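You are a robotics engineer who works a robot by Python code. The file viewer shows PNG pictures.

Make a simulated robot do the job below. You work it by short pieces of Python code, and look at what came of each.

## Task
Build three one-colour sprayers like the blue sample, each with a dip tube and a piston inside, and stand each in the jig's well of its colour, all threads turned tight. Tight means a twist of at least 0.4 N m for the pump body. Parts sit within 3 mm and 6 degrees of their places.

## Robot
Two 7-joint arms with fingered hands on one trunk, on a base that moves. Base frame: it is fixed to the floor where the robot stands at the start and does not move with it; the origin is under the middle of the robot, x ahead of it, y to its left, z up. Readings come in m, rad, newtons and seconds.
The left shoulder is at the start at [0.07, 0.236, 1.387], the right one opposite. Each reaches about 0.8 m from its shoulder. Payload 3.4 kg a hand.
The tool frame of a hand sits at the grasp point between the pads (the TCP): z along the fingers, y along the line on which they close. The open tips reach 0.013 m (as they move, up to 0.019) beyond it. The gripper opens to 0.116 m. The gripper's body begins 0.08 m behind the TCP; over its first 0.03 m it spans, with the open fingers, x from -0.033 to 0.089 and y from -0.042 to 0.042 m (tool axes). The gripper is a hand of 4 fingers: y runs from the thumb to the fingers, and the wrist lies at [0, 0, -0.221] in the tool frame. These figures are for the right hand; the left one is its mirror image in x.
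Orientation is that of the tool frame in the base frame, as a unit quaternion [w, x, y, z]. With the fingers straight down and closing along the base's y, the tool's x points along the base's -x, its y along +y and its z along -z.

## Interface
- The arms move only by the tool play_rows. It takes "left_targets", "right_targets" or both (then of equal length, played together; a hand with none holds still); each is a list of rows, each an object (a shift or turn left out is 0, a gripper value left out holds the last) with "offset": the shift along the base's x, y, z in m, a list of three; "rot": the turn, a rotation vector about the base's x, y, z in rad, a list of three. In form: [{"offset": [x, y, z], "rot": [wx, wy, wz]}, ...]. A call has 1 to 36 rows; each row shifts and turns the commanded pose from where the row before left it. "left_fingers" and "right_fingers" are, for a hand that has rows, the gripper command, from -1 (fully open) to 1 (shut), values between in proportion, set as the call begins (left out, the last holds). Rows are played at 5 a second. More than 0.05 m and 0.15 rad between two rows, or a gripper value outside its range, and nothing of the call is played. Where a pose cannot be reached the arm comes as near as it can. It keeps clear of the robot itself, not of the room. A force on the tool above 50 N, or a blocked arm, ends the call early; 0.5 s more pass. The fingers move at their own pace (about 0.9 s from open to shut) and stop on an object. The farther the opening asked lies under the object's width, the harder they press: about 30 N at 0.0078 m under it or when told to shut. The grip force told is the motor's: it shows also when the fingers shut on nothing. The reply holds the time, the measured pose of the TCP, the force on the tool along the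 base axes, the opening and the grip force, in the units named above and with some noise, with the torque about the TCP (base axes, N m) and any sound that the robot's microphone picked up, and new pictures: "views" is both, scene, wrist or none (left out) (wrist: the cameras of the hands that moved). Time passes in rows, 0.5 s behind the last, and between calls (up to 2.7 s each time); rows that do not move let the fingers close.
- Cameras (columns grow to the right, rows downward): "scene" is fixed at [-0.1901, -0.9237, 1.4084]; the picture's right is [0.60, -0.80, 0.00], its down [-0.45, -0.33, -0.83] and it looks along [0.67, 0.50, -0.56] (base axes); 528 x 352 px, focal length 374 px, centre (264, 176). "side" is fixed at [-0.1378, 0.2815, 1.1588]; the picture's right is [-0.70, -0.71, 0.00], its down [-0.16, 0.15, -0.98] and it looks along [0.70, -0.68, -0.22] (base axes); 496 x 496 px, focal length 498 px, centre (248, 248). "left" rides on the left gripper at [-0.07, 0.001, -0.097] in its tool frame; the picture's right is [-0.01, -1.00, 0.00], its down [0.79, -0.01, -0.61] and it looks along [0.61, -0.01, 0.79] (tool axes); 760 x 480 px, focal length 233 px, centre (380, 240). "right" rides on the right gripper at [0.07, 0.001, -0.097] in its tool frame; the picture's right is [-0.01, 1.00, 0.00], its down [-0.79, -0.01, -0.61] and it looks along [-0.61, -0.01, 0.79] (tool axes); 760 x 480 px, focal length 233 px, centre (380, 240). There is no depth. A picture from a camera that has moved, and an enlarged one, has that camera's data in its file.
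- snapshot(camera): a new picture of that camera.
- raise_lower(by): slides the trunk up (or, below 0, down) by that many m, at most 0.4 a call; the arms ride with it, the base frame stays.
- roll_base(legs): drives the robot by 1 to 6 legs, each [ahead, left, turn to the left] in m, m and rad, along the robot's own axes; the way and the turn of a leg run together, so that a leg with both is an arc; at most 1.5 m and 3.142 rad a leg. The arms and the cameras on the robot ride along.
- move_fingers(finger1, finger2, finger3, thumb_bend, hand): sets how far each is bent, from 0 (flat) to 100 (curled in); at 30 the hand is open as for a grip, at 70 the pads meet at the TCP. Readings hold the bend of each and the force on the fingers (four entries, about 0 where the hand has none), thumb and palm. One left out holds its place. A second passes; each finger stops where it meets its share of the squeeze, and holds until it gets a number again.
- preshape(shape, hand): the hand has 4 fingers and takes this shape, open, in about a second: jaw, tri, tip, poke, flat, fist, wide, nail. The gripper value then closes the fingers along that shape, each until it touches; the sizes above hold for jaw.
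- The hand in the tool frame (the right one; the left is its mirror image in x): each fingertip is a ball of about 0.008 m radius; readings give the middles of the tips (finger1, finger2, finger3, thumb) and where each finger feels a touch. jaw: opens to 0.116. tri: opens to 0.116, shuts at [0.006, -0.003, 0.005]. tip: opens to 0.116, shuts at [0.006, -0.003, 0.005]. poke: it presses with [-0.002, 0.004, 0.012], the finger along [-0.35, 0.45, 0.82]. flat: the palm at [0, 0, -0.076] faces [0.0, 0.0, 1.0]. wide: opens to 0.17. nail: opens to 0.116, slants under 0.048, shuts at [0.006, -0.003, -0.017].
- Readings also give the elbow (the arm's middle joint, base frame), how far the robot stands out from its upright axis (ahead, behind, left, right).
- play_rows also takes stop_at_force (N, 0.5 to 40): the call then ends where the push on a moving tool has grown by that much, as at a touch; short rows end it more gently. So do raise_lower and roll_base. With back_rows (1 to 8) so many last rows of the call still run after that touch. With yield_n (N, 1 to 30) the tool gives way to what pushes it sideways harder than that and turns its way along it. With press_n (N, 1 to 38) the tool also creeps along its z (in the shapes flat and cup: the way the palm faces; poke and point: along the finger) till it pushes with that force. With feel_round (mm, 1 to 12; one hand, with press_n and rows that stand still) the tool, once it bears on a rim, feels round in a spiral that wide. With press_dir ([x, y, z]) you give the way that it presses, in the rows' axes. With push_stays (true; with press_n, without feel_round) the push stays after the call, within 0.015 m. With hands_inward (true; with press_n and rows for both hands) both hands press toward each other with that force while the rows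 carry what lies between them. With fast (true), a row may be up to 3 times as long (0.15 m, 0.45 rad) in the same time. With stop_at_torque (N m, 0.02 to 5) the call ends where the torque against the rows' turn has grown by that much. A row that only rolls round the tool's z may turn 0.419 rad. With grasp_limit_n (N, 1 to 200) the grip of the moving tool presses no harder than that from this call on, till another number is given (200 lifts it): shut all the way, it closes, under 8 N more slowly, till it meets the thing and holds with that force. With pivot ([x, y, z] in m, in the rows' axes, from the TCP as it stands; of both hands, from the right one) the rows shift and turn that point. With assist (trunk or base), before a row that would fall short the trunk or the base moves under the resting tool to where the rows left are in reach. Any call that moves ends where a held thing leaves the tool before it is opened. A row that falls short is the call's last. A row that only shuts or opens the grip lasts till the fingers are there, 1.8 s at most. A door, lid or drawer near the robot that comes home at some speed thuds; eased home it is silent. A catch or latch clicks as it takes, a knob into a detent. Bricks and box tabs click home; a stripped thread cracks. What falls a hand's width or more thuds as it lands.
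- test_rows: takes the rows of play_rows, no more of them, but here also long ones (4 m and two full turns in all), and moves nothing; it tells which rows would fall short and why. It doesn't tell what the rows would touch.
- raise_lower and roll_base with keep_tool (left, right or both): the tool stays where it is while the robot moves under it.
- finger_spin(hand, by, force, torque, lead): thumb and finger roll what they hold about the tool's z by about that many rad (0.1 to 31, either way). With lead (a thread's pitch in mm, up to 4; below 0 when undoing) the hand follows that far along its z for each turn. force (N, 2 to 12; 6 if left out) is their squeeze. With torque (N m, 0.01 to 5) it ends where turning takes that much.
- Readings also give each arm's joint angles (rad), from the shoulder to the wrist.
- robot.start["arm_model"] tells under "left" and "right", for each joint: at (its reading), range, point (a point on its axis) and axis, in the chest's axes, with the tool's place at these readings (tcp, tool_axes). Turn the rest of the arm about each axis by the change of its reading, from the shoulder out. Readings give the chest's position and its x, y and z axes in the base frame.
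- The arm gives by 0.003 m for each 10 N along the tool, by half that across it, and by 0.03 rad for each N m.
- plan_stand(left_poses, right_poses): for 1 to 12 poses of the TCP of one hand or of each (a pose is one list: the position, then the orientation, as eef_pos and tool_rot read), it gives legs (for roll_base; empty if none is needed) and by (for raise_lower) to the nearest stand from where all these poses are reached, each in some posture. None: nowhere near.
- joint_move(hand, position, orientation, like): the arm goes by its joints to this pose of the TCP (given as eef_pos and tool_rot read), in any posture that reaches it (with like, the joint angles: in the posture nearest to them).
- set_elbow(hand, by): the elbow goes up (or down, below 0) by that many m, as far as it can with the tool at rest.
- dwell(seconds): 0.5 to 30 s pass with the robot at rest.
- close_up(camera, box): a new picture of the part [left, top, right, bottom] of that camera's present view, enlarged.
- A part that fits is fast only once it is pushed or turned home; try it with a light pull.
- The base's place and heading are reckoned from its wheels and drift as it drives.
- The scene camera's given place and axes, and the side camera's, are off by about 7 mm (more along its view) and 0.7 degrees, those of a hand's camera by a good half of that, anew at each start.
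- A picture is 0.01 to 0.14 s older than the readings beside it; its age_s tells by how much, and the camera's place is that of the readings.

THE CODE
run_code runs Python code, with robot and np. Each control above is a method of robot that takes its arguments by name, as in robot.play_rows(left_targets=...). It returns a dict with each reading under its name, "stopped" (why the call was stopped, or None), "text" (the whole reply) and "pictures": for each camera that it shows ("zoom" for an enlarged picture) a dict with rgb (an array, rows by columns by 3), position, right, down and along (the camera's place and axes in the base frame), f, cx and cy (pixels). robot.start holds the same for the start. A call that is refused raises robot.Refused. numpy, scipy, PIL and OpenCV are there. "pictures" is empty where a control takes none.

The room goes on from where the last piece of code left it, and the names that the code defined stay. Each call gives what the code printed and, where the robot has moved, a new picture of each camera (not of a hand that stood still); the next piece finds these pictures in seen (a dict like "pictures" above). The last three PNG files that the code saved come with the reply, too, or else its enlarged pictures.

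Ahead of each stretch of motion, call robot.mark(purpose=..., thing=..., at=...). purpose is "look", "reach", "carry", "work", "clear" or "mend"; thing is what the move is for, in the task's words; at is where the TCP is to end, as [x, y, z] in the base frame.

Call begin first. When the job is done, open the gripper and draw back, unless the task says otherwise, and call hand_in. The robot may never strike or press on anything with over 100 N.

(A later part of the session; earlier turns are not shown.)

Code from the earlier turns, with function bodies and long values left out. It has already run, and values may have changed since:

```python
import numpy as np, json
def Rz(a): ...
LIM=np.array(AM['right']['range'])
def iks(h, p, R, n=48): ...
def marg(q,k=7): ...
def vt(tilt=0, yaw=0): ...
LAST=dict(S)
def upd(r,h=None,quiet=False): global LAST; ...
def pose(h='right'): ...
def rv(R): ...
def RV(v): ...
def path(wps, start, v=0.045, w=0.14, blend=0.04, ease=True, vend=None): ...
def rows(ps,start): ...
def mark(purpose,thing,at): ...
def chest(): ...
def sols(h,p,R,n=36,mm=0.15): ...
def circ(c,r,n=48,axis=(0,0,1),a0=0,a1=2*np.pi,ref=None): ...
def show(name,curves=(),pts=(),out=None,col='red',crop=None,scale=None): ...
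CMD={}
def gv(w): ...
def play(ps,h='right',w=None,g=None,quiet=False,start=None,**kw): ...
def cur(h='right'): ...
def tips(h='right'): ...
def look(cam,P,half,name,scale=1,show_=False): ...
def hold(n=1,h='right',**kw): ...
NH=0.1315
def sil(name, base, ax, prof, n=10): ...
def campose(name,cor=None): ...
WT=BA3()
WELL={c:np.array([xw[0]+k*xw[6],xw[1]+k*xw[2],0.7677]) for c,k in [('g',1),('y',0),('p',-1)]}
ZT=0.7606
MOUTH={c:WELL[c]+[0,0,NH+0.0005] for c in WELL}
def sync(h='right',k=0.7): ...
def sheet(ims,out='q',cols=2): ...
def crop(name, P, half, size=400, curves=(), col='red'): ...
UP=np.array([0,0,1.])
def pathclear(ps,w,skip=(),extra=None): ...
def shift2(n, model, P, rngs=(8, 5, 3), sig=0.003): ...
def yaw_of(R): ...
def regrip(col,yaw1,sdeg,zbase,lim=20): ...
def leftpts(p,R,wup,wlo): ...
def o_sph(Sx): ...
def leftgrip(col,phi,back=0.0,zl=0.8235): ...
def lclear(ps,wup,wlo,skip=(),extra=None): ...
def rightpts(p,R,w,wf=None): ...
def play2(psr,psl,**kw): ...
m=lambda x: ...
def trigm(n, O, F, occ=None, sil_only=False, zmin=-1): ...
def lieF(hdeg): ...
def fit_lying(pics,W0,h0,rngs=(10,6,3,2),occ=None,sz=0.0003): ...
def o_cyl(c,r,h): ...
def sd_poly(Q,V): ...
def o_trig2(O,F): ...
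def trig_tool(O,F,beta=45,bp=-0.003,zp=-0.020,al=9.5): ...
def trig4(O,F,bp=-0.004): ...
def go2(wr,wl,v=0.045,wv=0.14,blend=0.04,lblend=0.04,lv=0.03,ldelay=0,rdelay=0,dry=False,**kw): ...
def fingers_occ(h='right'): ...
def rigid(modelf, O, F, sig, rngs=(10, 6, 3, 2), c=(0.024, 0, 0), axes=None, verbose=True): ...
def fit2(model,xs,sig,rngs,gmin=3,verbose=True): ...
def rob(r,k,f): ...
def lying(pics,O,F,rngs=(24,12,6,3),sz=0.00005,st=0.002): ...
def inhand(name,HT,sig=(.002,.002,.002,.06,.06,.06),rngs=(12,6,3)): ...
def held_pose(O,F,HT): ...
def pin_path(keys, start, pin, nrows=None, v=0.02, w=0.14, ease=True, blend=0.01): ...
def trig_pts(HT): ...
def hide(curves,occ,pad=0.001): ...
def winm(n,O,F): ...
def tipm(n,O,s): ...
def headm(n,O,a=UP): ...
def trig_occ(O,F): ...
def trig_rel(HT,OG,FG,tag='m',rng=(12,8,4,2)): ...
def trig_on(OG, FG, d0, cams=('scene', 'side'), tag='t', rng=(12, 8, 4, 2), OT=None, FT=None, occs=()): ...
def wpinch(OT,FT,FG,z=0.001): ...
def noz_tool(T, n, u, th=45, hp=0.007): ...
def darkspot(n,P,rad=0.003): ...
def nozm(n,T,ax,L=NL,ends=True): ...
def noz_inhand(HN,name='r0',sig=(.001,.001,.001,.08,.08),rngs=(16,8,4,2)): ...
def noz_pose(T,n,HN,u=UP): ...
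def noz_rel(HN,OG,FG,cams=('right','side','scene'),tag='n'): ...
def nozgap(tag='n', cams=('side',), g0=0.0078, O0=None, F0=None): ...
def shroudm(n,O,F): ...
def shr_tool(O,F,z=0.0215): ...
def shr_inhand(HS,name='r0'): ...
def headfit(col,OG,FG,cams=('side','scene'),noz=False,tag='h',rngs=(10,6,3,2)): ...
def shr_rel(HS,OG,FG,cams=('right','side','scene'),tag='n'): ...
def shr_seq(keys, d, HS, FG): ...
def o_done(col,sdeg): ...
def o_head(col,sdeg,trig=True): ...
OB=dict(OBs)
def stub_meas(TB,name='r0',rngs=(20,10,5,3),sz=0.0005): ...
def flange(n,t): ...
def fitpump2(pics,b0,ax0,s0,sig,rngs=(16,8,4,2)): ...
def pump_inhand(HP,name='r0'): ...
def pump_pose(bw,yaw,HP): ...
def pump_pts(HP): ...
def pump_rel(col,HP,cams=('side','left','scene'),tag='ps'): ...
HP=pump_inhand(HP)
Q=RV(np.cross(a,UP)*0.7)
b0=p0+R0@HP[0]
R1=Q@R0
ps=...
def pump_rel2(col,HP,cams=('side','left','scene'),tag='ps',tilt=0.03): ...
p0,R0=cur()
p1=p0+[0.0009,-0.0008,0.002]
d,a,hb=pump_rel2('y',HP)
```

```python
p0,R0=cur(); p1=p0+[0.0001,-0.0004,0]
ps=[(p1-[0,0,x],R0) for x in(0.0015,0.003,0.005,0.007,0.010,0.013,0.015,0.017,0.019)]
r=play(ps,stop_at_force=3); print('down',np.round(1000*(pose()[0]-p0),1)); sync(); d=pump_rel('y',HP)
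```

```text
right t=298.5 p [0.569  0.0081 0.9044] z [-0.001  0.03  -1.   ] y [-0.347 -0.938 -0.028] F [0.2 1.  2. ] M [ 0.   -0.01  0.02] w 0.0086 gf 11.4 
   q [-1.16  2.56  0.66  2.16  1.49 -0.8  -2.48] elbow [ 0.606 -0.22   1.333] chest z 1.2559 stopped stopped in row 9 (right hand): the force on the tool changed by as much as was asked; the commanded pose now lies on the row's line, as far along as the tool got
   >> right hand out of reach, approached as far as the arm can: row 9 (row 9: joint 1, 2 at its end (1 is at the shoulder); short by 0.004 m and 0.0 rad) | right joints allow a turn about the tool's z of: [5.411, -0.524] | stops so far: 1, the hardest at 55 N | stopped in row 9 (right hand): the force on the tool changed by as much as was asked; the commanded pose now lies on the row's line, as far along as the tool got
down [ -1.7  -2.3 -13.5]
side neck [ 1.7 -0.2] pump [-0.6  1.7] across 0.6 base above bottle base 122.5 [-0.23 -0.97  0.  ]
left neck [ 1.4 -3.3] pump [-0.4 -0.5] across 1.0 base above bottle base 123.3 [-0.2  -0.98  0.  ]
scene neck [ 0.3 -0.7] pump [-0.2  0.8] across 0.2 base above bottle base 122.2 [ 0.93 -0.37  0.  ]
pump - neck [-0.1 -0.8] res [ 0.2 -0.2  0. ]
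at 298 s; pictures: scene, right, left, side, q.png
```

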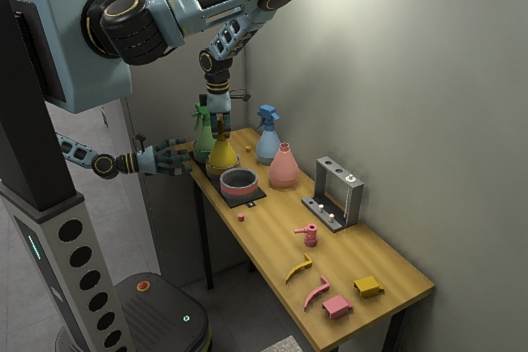

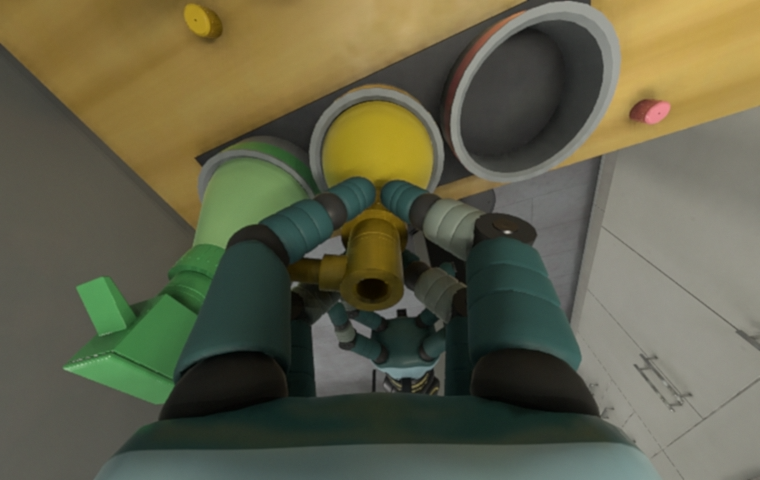

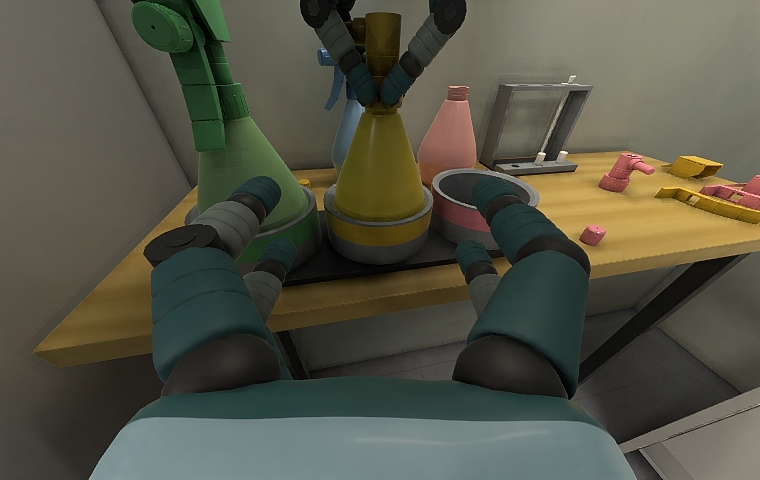

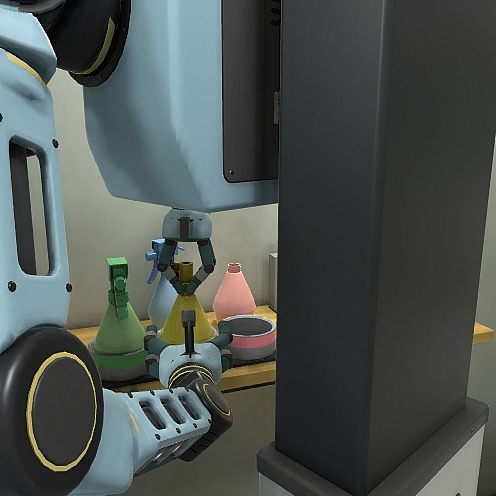

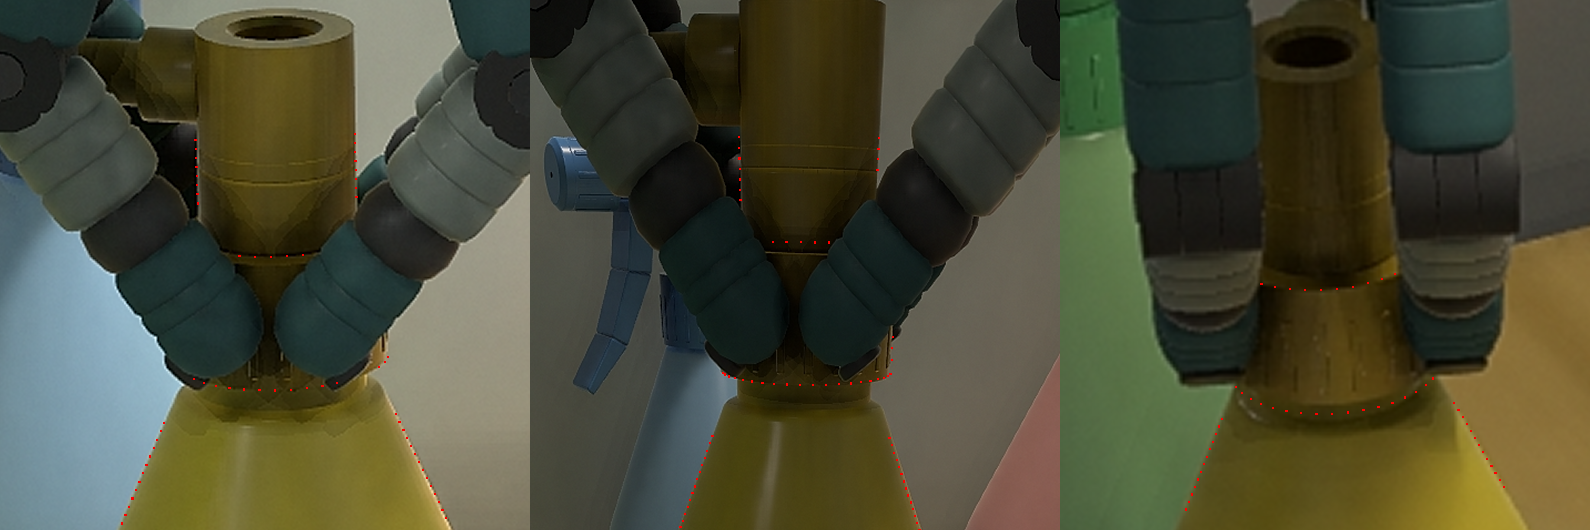

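```python
import inspect
print(LIM)
p,R=pose(); print(p,yaw_of(R))
for q,e in sols('right',p,R,36,-0.05): print(np.round(q,2),np.round(e,3))
def tw_ps(p0,R0,ang,A,step=0.3,lead=0.003):
    n=int(np.ceil(abs(ang)/step)); A=np.array([A[0],A[1],0.]); ps=[]
    for k in range(1,n+1):
        t=ang*k/n; Q=Rz(t); ps.append((A+Q@(p0-A)+[0,0,lead*t/(2*np.pi)],Q@R0))
    return ps
ps=tw_ps(p,R,-5.2,MOUTH['y'],0.148)
print(len(ps),robot.test_rows(right_targets=rows(ps,(p,R)))['text'])
```

```text
[[-1.1519  2.9671]
 [-0.4014  2.5656]
 [-2.5656  2.5656]
 [ 0.0349  2.5133]
 [-2.8623  2.8623]
 [-2.0071  2.0071]
 [-3.002   3.002 ]]
[0.569  0.0081 0.9044] 159.71210902704453
[ 2.04  0.52 -2.54  2.15  1.55 -0.74 -2.5 ] [ 0.601 -0.208  1.345]
[ 2.04  0.52 -2.54  2.15 -1.59  0.74  0.64] [ 0.601 -0.208  1.345]
[ 1.92  0.65 -2.4   2.15  1.46 -0.88 -2.51] [ 0.606 -0.235  1.314]
[ 1.92  0.65 -2.4   2.15 -1.68  0.88  0.63] [ 0.606 -0.235  1.314]
[ 1.77  0.76 -2.23  2.15  1.38 -1.03 -2.54] [ 0.606 -0.259  1.28 ]
[ 1.77  0.76 -2.23  2.15 -1.76  1.03  0.6 ] [ 0.606 -0.259  1.28 ]
[ 1.57  0.84 -2.02  2.15  1.3  -1.17 -2.57] [ 0.601 -0.278  1.243]
[ 1.57  0.84 -2.02  2.15 -1.84  1.17  0.57] [ 0.601 -0.278  1.243]
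[ 1.34  0.89 -1.77  2.15  1.22 -1.31 -2.62] [ 0.591 -0.292  1.205]
[ 1.34  0.89 -1.77  2.15 -1.92  1.31  0.52] [ 0.591 -0.292  1.205]
[ 1.08  0.9  -1.5   2.15  1.14 -1.44 -2.68] [ 0.577 -0.3    1.167]
[ 1.08  0.9  -1.5   2.15 -2.    1.44  0.46] [ 0.577 -0.3    1.167]
[ 0.83  0.87 -1.24  2.15  1.05 -1.57 -2.74] [ 0.558 -0.303  1.13 ]
[ 0.83  0.87 -1.24  2.15 -2.09  1.57  0.4 ] [ 0.558 -0.303  1.13 ]
[ 0.62  0.8  -1.01  2.15  0.95 -1.7  -2.82] [ 0.535 -0.3    1.095]
[ 0.62  0.8  -1.01  2.15 -2.19  1.7   0.32] [ 0.535 -0.3    1.095]
[ 0.44  0.7  -0.82  2.15  0.84 -1.81 -2.92] [ 0.51  -0.291  1.063]
[ 0.44  0.7  -0.82  2.15 -2.31  1.81  0.22] [ 0.51  -0.291  1.063]
[ 0.31  0.59 -0.67  2.15  0.71 -1.91 -3.03] [ 0.482 -0.276  1.036]
[ 0.31  0.59 -0.67  2.15 -2.43  1.91  0.11] [ 0.482 -0.276  1.036]
[ 0.2   0.45 -0.55  2.15 -2.58  2.   -0.01] [ 0.453 -0.257  1.014]
36 right hand would fall short: row 4, 10, 13, 16, 20 (row 4: joint 1, 2 at its end (1 is at the shoulder); short by 0.002 m and 0.105 rad; another posture of the arm reaches the last pose; with assist the robot looks for a place from which the rows are in reach)
right fingertips at the last pose, as now bent (base frame): [[0.549, -0.23, 0.895], [0.513, -0.241, 0.896], [0.507, -0.224, 0.896], [0.544, -0.213, 0.896]]
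at 298 s; pictures: scene, side
```

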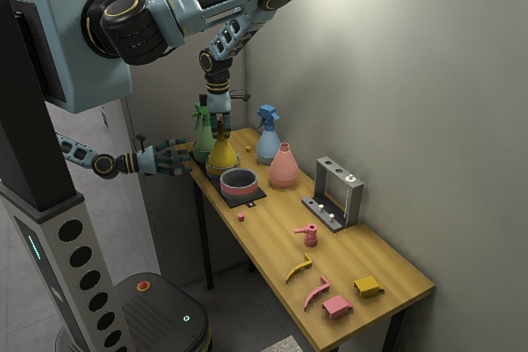

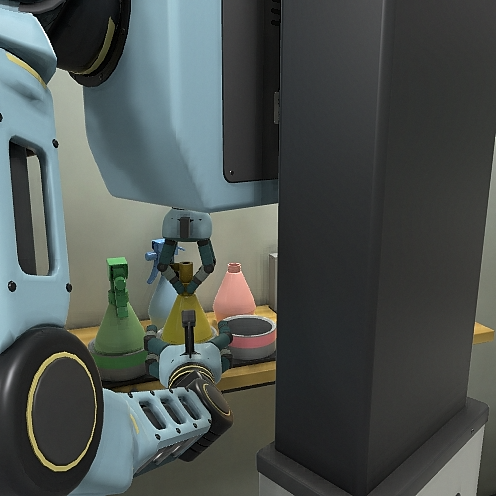

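```python
c,Rc=chest(); print(c)
def solz(h,p,R,zc,n=72,flip=True,mm=0.0):
    c,Rc=chest(); c=c.copy(); c[2]=zc
    o=[(q,Rc@e+c) for q,e,w in iks(h,Rc.T@(np.array(p)-c),Rc.T@R,n)]
    return o
for zc in (1.30,1.256,1.23,1.21,1.19,1.17,1.15,1.12):
    o=[(min(marg(q,6),9),q,e) for q,e in solz('right',p-[0,0,0.006],R,zc,144) if q[1]>1.57 and q[4]>0]
    if not o: print(zc,'none'); continue
    b=max(o,key=lambda x:x[0]); print(zc,round(b[0],3),np.round(b[1],2),np.round(b[2],3))
pl_,Rl_=pose('left')
for zc in (1.256,1.21,1.17):
    pg_,Rg_=leftgrip('y',-12,-0.0015,0.8255)
    b=max([(marg(q),q,e) for q,e in solz('left',pg_,Rg_,zc) if q[1]<1.57],key=lambda x:x[0]); print('left',zc,b)
```

```text
[ 0.1833 -0.0021  1.2559]
1.3 -0.111 [-1.26  2.67  0.59  2.05  1.41 -0.68 -2.42] [ 0.611 -0.191  1.352]
1.256 -0.025 [-1.18  2.56  0.67  2.14  1.49 -0.8  -2.49] [ 0.605 -0.22   1.326]
1.23 0.028 [-1.1   2.54  0.68  2.18  1.56 -0.83 -2.53] [ 0.599 -0.229  1.317]
1.21 0.077 [-1.07  2.49  0.72  2.21  1.6  -0.9  -2.56] [ 0.595 -0.242  1.301]
1.19 0.11 [-1.04  2.44  0.77  2.23  1.64 -0.96 -2.59] [ 0.591 -0.254  1.284]
1.17 0.14 [-0.98  2.43  0.79  2.25  1.7  -0.99 -2.62] [ 0.585 -0.261  1.274]
1.15 0.183 [-0.97  2.38  0.84  2.26  1.74 -1.06 -2.64] [ 0.582 -0.272  1.255]
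1.12 0.216 [-0.94  2.34  0.92  2.26  1.81 -1.15 -2.67] [ 0.576 -0.283  1.228]
left 1.256 (np.float64(0.5598047003393731), array([ 0.2642,  0.1584, -1.5669,  1.3   ,  1.5006,  0.895 ,  0.5399]), array([0.208 , 0.2833, 0.9908]))
left 1.21 (np.float64(0.6333810410251763), array([ 0.285 ,  0.232 , -1.5549,  1.5278,  1.6455,  0.8762,  0.3403]), array([0.2046, 0.3039, 0.9482]))
left 1.17 (np.float64(0.6751002314109131), array([ 0.3038,  0.2737, -1.5408,  1.6949,  1.7716,  0.8756,  0.1748]), array([0.2044, 0.3162, 0.9114]))
at 298 s; pictures: none, as the robot has not moved
```

```python
p0,R0=pose()
mark('work','yellow pump body',p0)
r=robot.raise_lower(by=-0.045,keep_tool='both'); upd(r,'right'); upd(r,'left'); CMD['right']=None; CMD['left']=None
p,R=pose(); print(np.round(1000*(p-p0),1),rv(R@R0.T))
ps=tw_ps(p,R,-5.2,MOUTH['y'],0.148)
print(len(ps),robot.test_rows(right_targets=rows(ps,(p,R)))['text'])
HP_=pump_inhand(HP)
d=pump_rel('y',HP_,cams=('left','scene'))
```

```text
right t=299.7 p [0.5688 0.008  0.904 ] z [ 0.003  0.032 -0.999] y [-0.347 -0.938 -0.031] F [0.6 1.1 1.9] M [ 0.    0.02 -0.02] w 0.0091 gf 12.5 
   q [-1.04  2.5   0.7   2.22  1.61 -0.88 -2.55] elbow [ 0.593 -0.239  1.309] chest z 1.2117 stopped None
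   >> stops so far: 1, the hardest at 55 N
left t=299.7 p [0.4595 0.0374 0.8479] z [ 0.977 -0.211 -0.003] y [ 0.211  0.977 -0.004] F [-0.6 -0.1  0.7] M [-0.02 -0.01  0.  ] w 0.0937 gf 0.0 
   q [-0.55  0.29 -0.91  1.79  0.61  0.49  0.75] elbow [0.016 0.242 0.972] chest z 1.2117 stopped None
   >> stops so far: 1, the hardest at 55 N
[-0.2 -0.1 -0.4] [ 0.0021 -0.0039 -0.0001]
36 every row is in reach
right fingertips at the last pose, as now bent (base frame): [[0.549, -0.231, 0.895], [0.512, -0.241, 0.897], [0.507, -0.224, 0.896], [0.544, -0.214, 0.896]]
fit [0.2 0.5 0.6] [-0.8 -0.9 -0. ] [] inliers 0.48
in tool: base [ 1.4 -1.5 15.7] axis [-0.038 -0.04  -0.998] spout [ 0.03  -0.997  0.064]
left neck [ 1.5 -3.3] pump [ 0.1 -0.6] across 1.3 base above bottle base 123.4 [-0.2  -0.98  0.  ]
scene neck [ 0.1 -0.7] pump [0.9 0.5] across 1.7 base above bottle base 122.0 [ 0.93 -0.37  0.  ]
pump - neck [ 1.2 -1.6] res [-0. -0.]
at 300 s; pictures: scene, left, side, r0.png, q.png
```

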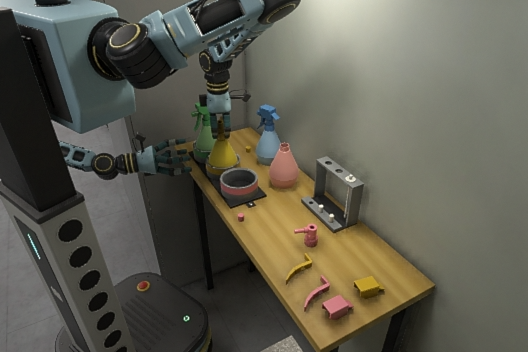

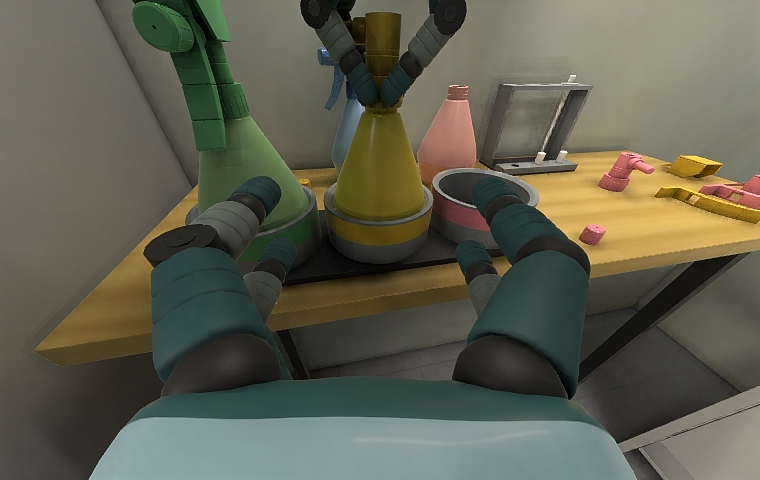

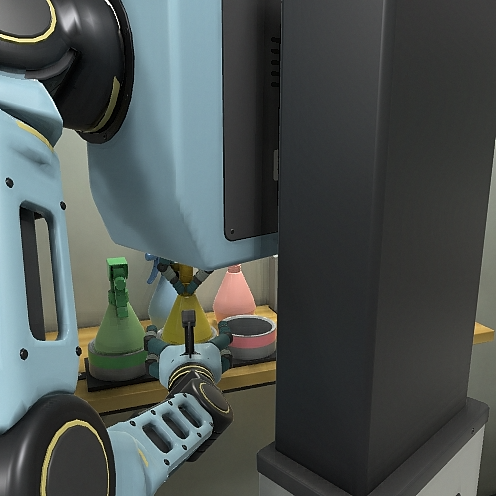

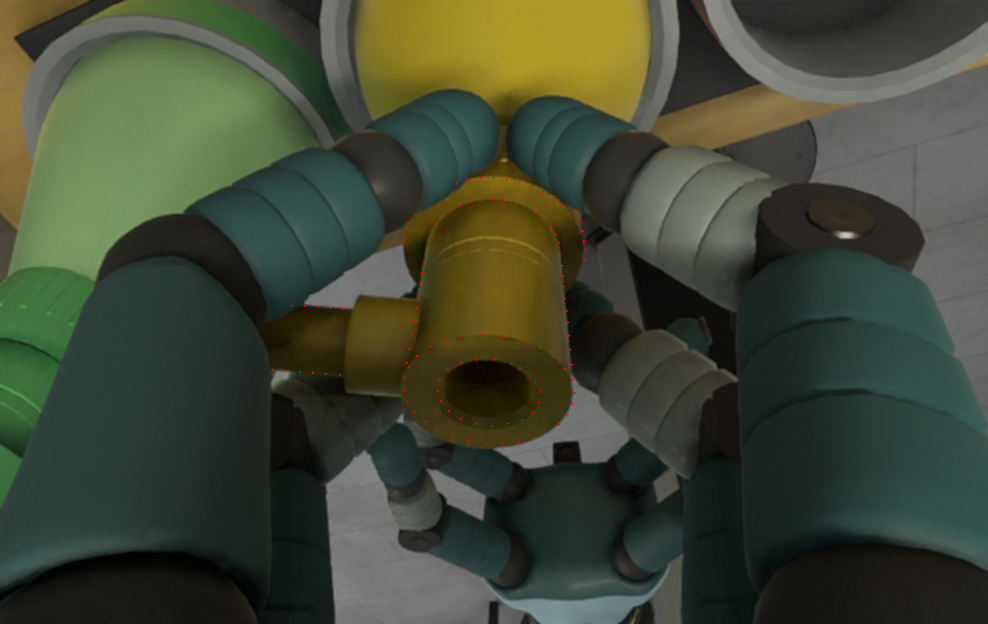

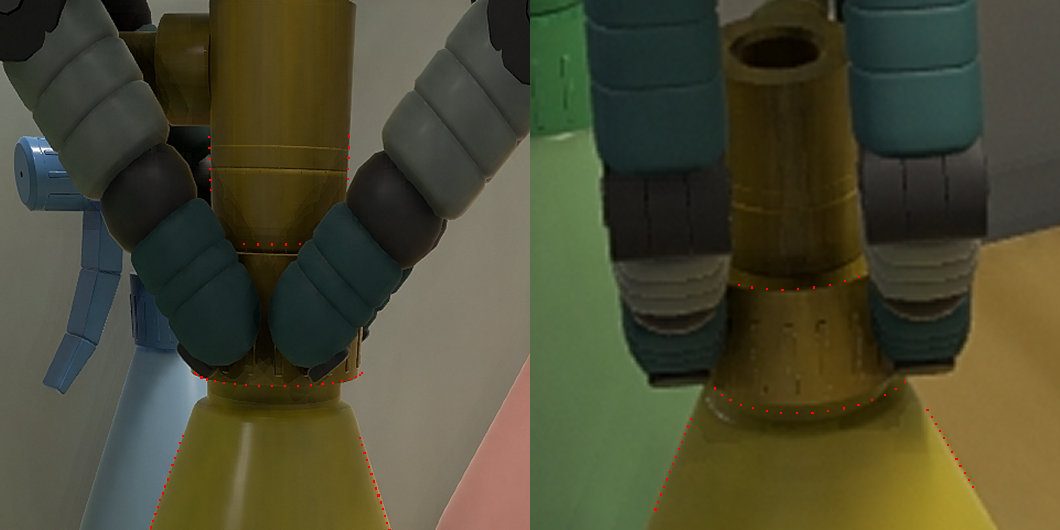

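```python
HP=HP_
p,R=pose(); AXy=p+R@HP[0]; print(AXy-MOUTH['y'],R@HP[1])
mark('work','yellow pump body',p-[0,0,0.003])
ps=tw_ps(p,R,-5.2,AXy,0.148,lead=0.0)
z0=p[2]
r=play(ps,press_n=5,press_dir=[0,0,-1],stop_at_torque=0.25)
p,R=pose(); print('dz',1000*(p[2]-z0),'yaw',yaw_of(R),'spout',np.degrees(np.arctan2(*(R@HP[2])[[1,0]])))
HP_=pump_inhand(HP)
d=pump_rel('y',HP_,cams=('left','scene'))
```

```text
[-0.     -0.0027 -0.0113] [-0.0245  0.0185  0.9995]
right t=307.5 p [0.5726 0.0088 0.9015] z [-0.028  0.018 -0.999] y [ 0.666 -0.745 -0.032] F [0.2 1.3 2.8] M [-0.02 -0.04  0.03] w 0.0094 gf 13.1 
   q [-0.99  2.58  0.63  2.18  1.73 -0.81  2.57] elbow [ 0.591 -0.221  1.322] chest z 1.212 stopped None
   >> right joints allow a turn about the tool's z of: [0.349, -5.585] | stops so far: 1, the hardest at 55 N
dz -2.5000000000000577 yaw -138.1861166473882 spout 130.1247531774887
fit [0.1 0.1 0.6] [ 0.1 -1.   1.3] [] inliers 0.54
in tool: base [ 1.7 -1.4 15.1] axis [-0.051 -0.05  -0.997] spout [ 0.008 -0.997  0.075]
left neck [ 1.5 -3.2] pump [ 1.2 -1.3] across 0.2 base above bottle base 120.7 [-0.2  -0.98  0.  ]
scene neck [ 0.8 -0.6] pump [-0.9 -0. ] across 0.4 base above bottle base 119.3 [ 0.93 -0.37  0.  ]
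pump - neck [ 0.3 -0.3] res [-0. -0.]
at 307 s; pictures: scene, right, left, side, r0.png, q.png
```

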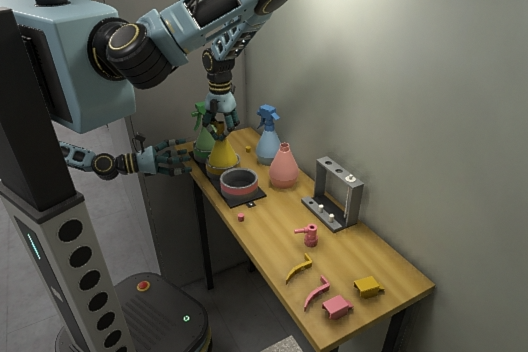

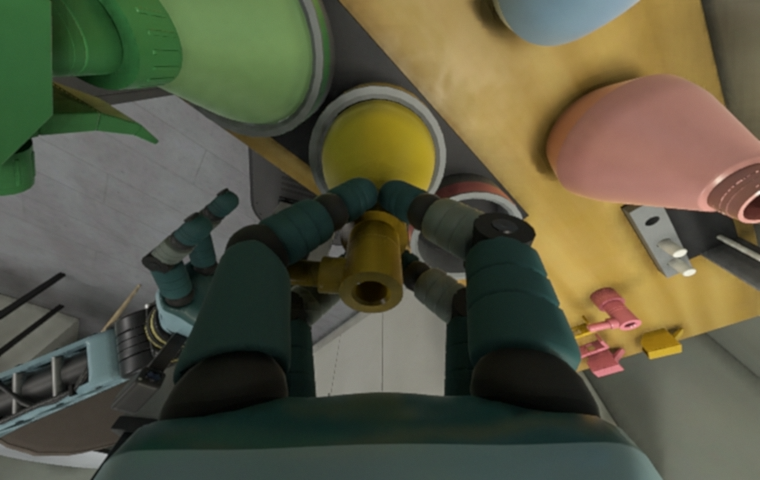

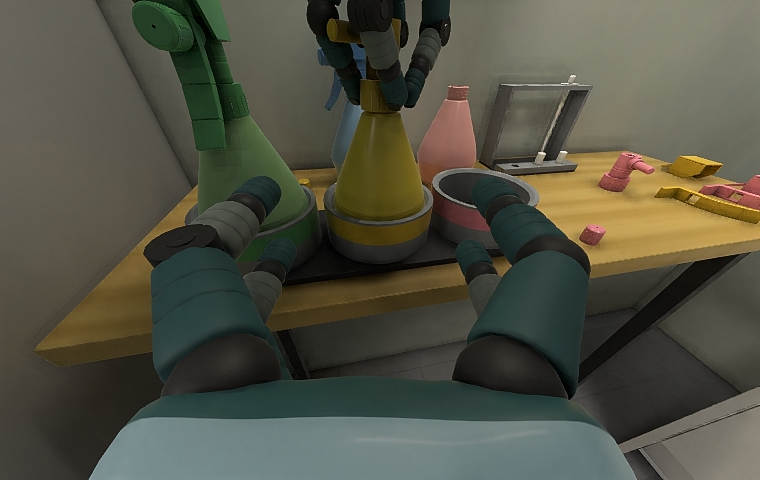

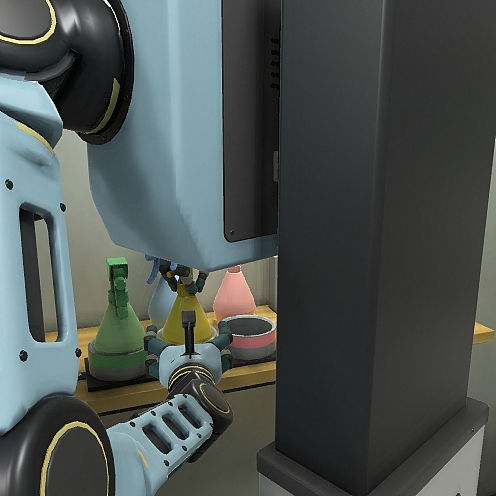

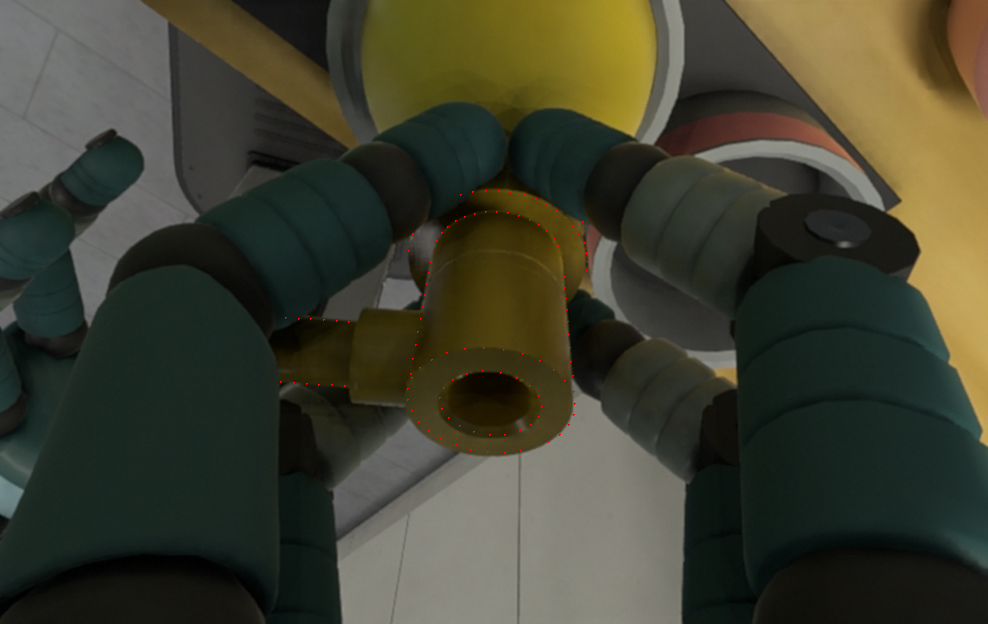

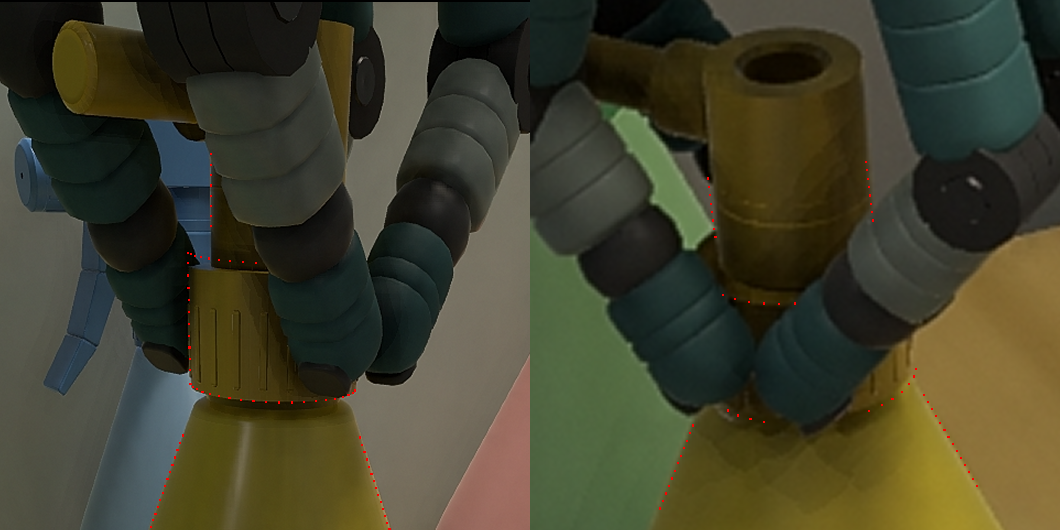

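```python
HP=HP_
p,R=pose(); print(LAST['right_joint angles'])
pc=np.array([MOUTH['y'][0],MOUTH['y'][1],WELL['y'][2]+0.1195+0.0165]); print(pc,p)
ps=[(pc,vt(0,y)) for y in np.linspace(-138,132,28)]
print(pathclear(ps,0.10,skip=('ybot','wells')))
LP_=leftpts(*pose('left'),0.094,0.094); print(pathclear(ps,0.10,skip=tuple(OB),extra={'left':o_sph(LP_)}) if True else '')
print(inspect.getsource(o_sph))
```

```text
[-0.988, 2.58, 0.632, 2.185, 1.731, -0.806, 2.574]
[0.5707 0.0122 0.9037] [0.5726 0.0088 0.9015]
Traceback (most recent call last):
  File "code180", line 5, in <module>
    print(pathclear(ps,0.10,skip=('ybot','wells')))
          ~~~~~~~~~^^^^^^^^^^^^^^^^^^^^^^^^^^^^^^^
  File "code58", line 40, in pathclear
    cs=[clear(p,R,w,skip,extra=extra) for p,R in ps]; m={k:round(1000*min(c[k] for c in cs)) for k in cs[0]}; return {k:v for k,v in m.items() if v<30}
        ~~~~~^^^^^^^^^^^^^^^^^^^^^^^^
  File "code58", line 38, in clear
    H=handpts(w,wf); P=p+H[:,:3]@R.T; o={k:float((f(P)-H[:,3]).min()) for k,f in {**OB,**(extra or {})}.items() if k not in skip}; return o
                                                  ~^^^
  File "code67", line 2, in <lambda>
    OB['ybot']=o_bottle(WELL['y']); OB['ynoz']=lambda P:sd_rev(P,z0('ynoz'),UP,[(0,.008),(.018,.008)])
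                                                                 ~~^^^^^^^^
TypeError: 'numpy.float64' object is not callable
at 307 s; pictures: none, as the robot has not moved
```

```python
def z0(k): return np.array([WT[k][0],WT[k][1],ZT])
for k_,f__ in OB.items():
    try: f__(np.array([[0.6,0,0.9]]))
    except Exception as e_: print(k_,'ERR',e_)
print(pathclear(ps,0.10,skip=('ybot','wells')))
LP_=leftpts(*pose('left'),0.094,0.094)
print(min(np.min(np.linalg.norm(rightpts(p_,R_,0.10)[:,None,:3]-LP_[None,:,:3],axis=2)-rightpts(p_,R_,0.10)[:,None,3]-LP_[None,:,3]) for p_,R_ in ps))
```

```text
{'gbot': 27}
0.05026105015542589
at 307 s; pictures: none, as the robot has not moved
```

```python
mark('reach','yellow pump body',pc)
by_,ay_,sy_=regrip('y',132,130,0.1195)
print(by_-WELL['y'],ay_)
```

```text
right t=312.7 p [0.5685 0.0125 0.9023] z [-0.008 -0.    -1.   ] y [-0.741 -0.671  0.006] F [ 1.1  0.6 -0.1] M [-0.01 -0.    0.01] w 0.1006 gf 0.1 
   q [-1.1   2.5   0.77  2.19  1.62 -0.95 -2.08] elbow [ 0.601 -0.238  1.296] chest z 1.212 stopped None
   >> right joints allow a turn about the tool's z of: [5.061, -0.873] | stops so far: 1, the hardest at 55 N
   err mm [-2.2  0.3 -1.4] rot [-0.     0.008  0.003]
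fit [ 0.0004  0.001   0.0003 -0.0128 -0.0227 -0.051 ] inliers 0.66
base in tool [ 0.0013 -0.0021  0.0152] spout 127.07385374212308
[0.0008 0.0007 0.1198] [-0.0223  0.0134  0.9997]
at 313 s; pictures: scene, right, left, side, gp4.png
```

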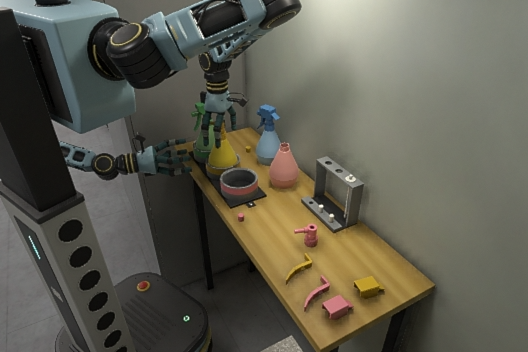

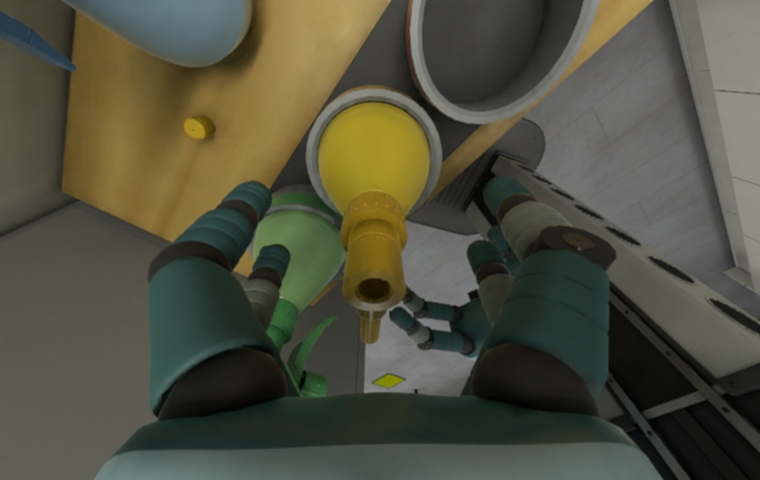

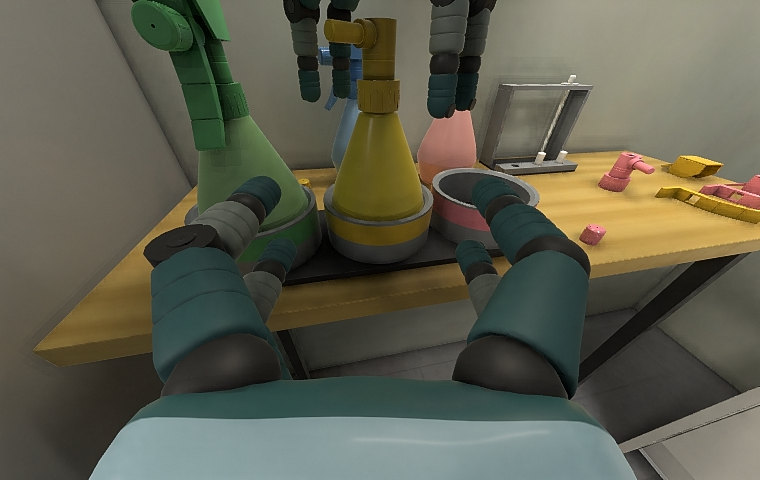

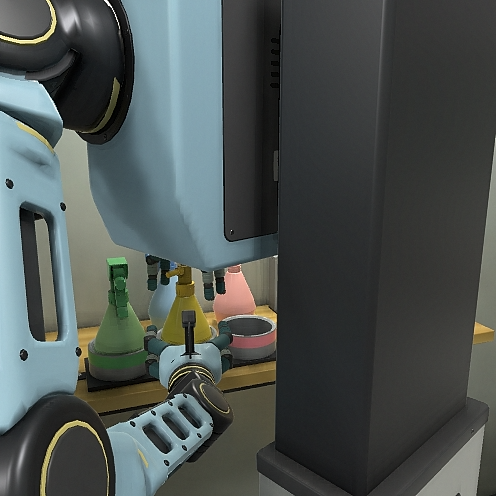

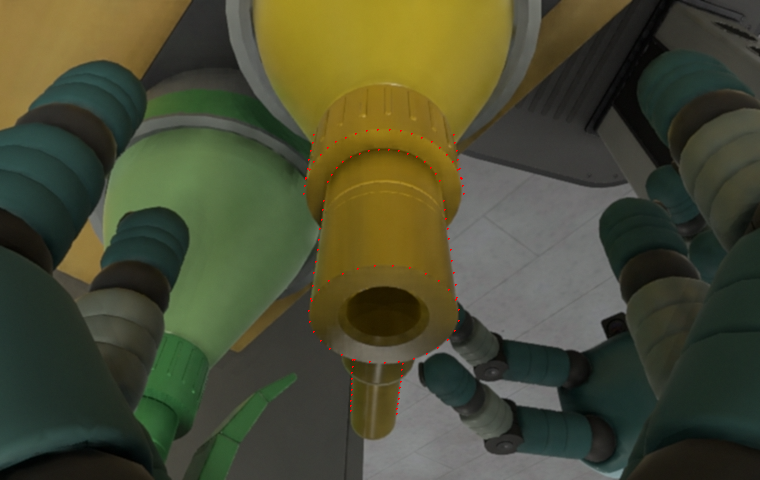

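```python
plg,Rlg=leftgrip('y',-12,-0.0015,0.826); print(plg,pose('left')[0])
psl=path([(plg,Rlg)],cur('left'),v=0.03)
print(len(psl),lclear(psl,0.094,0.094))
print(robot.test_rows(left_targets=rows(psl,cur('left')))['text'])
look('left',WELL['y']+[0,0,0.07],0.08,'l0'); 
mm_=sil('l0',WELL['y'],UP,[(0.045,0.0445),(0.06,0.0397),(0.108,0.0192)],14)
xa,e1,e2=shift2('l0',lambda d:[(k,C+d) for k,C in mm_],WELL['y']+[0,0,0.07],rngs=(14,8,4,2)); print(xa,e1,e2)
show('l0',[C+e1*xa[0]+e2*xa[1] for _,C in mm_])
```

```text
[0.5693 0.0125 0.845 ] [0.4599 0.0372 0.8475]
7 {'ybot': 6, 'gbot': 5, 'wells': 4}
every row is in reach
left fingertips at the last pose, as now bent (base frame): [[0.559, -0.183, 0.865], [0.56, -0.183, 0.827], [0.496, -0.271, 0.827], [0.496, -0.271, 0.865]]
[-0.0003 -0.0021] [-0.2015 -0.9795  0.    ] [ 0.3355 -0.069   0.9395]
at 313 s; pictures: scene, side, l0.png
```

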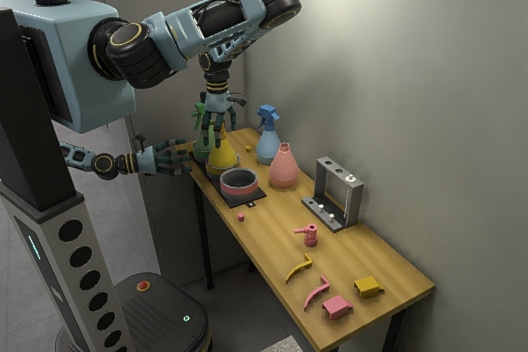

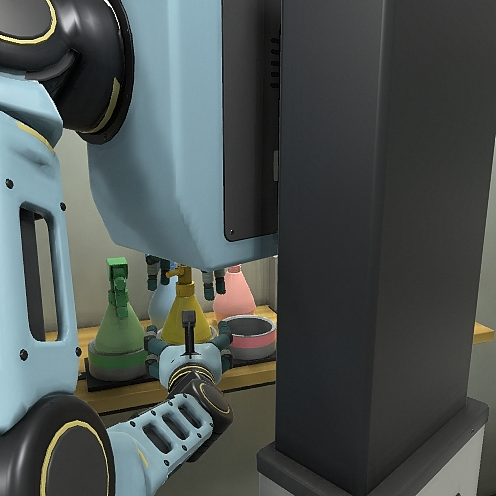

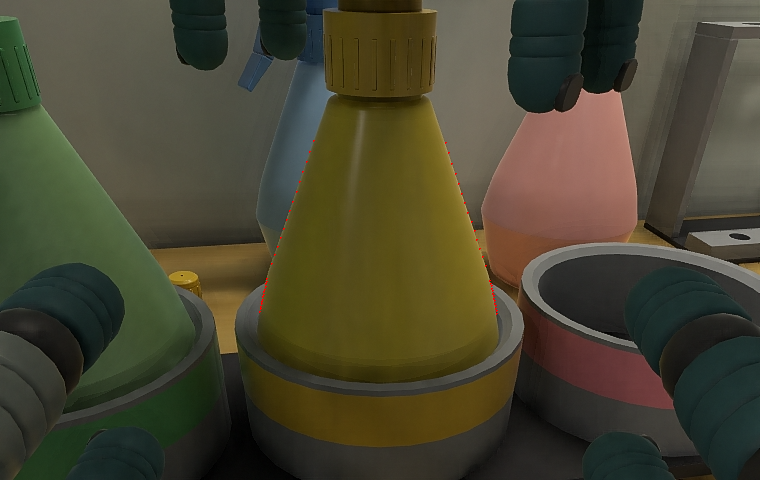

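```python
p,R=cur(); cc=by_+ay_*0.012; p1=np.array([cc[0],cc[1],by_[2]+0.016]); print(p1-p)
mark('reach','yellow bottle',plg)
psl=path([(plg,Rlg)],cur('left'),v=0.028); psr=[(p1,R)]*len(psl)
r=play2(psr,psl,right_fingers=gv(0.02),grasp_limit_n=18)
print('left err',np.round(1000*(pose('left')[0]-plg),1),'right err',np.round(1000*(pose()[0]-p1),1))
tips('right'); tips('left')
```

```text
[0.0021 0.0006 0.0008]
right t=314.6 p [0.5727 0.012  0.9025] z [-0.008 -0.    -1.   ] y [-0.743 -0.669  0.006] F [ 0.7  0.5 -0.2] M [-0.02  0.    0.  ] w 0.0182 gf 0.1 
   q [-1.1   2.5   0.77  2.18  1.62 -0.96 -2.09] elbow [ 0.598 -0.237  1.3  ] chest z 1.212 stopped None
   >> left joints allow a turn about the tool's z of: [1.396, -2.618] | right joints allow a turn about the tool's z of: [5.061, -0.873] | stops so far: 1, the hardest at 55 N
left t=314.6 p [0.5684 0.0114 0.8479] z [ 0.978 -0.209  0.003] y [0.209 0.978 0.004] F [ 0.4 -0.1 -0.9] M [ 0.01 -0.01 -0.02] w 0.0937 gf 0.0 
   q [-0.3   0.01 -0.87  1.53  0.63  0.37  0.73] elbow [0.099 0.199 0.945] chest z 1.212 stopped None
   >> left joints allow a turn about the tool's z of: [1.396, -2.618] | right joints allow a turn about the tool's z of: [5.061, -0.873] | stops so far: 1, the hardest at 55 N
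left err [-0.8 -1.   2.9] right err [ 1.4 -1.  -1. ]
tips [[19.2, 16.0, 4.3], [-18.9, 16.9, 3.5], [-19.3, -16.2, 3.6], [19.4, -16.7, 4.4]] forces [0.0, 0.0, 0.0, 0.1, 0.0, 0.0] bend [65.0, 64.0, 64.0, 63.0]
tips [[-19.3, 53.7, 5.1], [18.5, 54.9, 4.9], [18.4, -54.1, 5.3], [-19.3, -53.5, 4.7]] forces [0.1, 0.1, 0.0, 0.1, 0.0, 0.1] bend [38.0, 38.0, 38.0, 38.0]
at 315 s; pictures: scene, right, left, side
```

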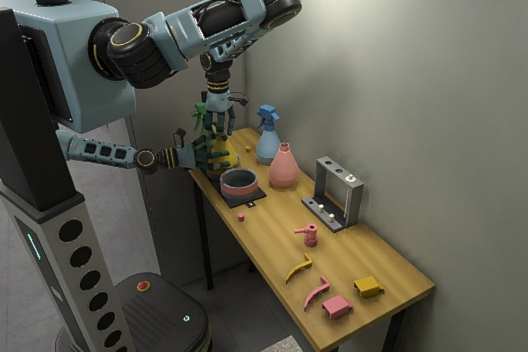

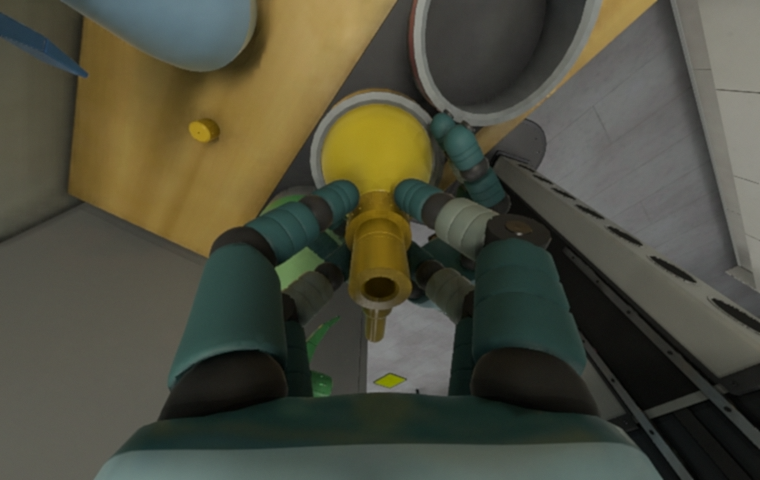

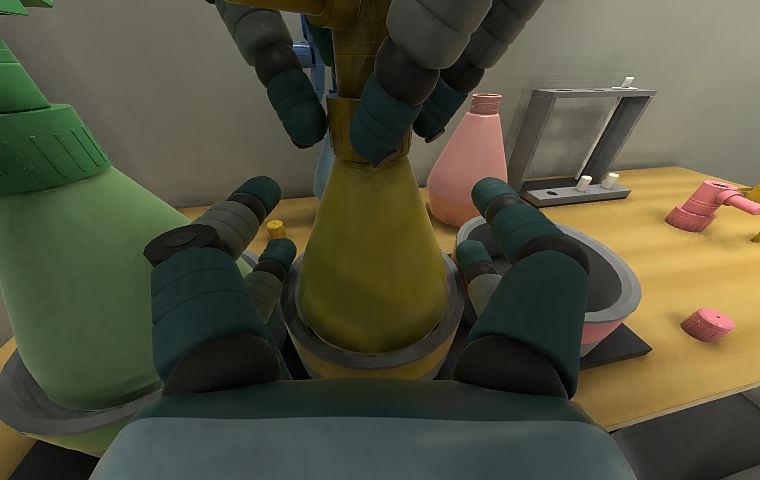

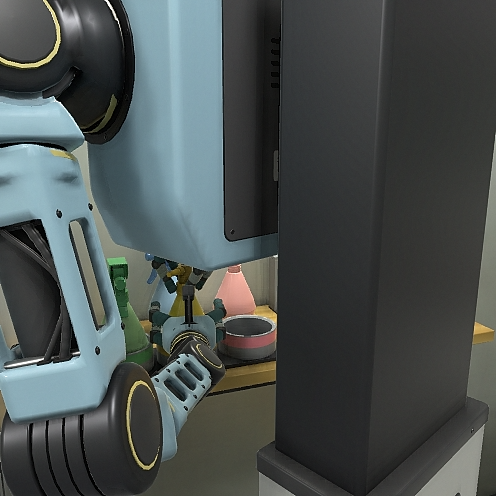

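```python
sync('left'); sync('right')
r=play2([(p1,R)],[(plg,Rlg)],right_fingers=1)
if LAST['right_finger_force']<10: hold(1,g=1)
tips('right')
print('left',pose('left')[0]-plg)
```

```text
right t=315.4 p [0.5713 0.0151 0.9035] z [-0.008 -0.    -1.   ] y [-0.743 -0.669  0.006] F [ 0.5 -0.7 -0.2] M [0.   0.   0.03] w 0.0096 gf 17.7 
   q [-1.1   2.5   0.77  2.19  1.62 -0.96 -2.08] elbow [ 0.597 -0.235  1.302] chest z 1.2119 stopped None
   >> left joints allow a turn about the tool's z of: [1.396, -2.618] | right joints allow a turn about the tool's z of: [5.061, -0.873] | stops so far: 1, the hardest at 55 N
left t=315.4 p [0.5703 0.0118 0.844 ] z [ 0.978 -0.207  0.003] y [0.207 0.978 0.005] F [-0.1  0.2 -0.1] M [-0.02  0.05  0.  ] w 0.0937 gf 0.0 
   q [-0.3   0.01 -0.87  1.52  0.63  0.37  0.74] elbow [0.103 0.199 0.944] chest z 1.2119 stopped None
   >> left joints allow a turn about the tool's z of: [1.396, -2.618] | right joints allow a turn about the tool's z of: [5.061, -0.873] | stops so far: 1, the hardest at 55 N
tips [[19.3, 10.1, 4.1], [-19.6, 11.1, 3.5], [-19.1, -10.9, 3.8], [18.2, -10.3, 3.8]] forces [6.1, 7.9, 5.9, 0.1, 7.8, 0.0] bend [68.0, 68.0, 68.0, 67.0]
left [ 0.0011 -0.0006 -0.001 ]
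at 316 s; pictures: scene, right, left, side
```

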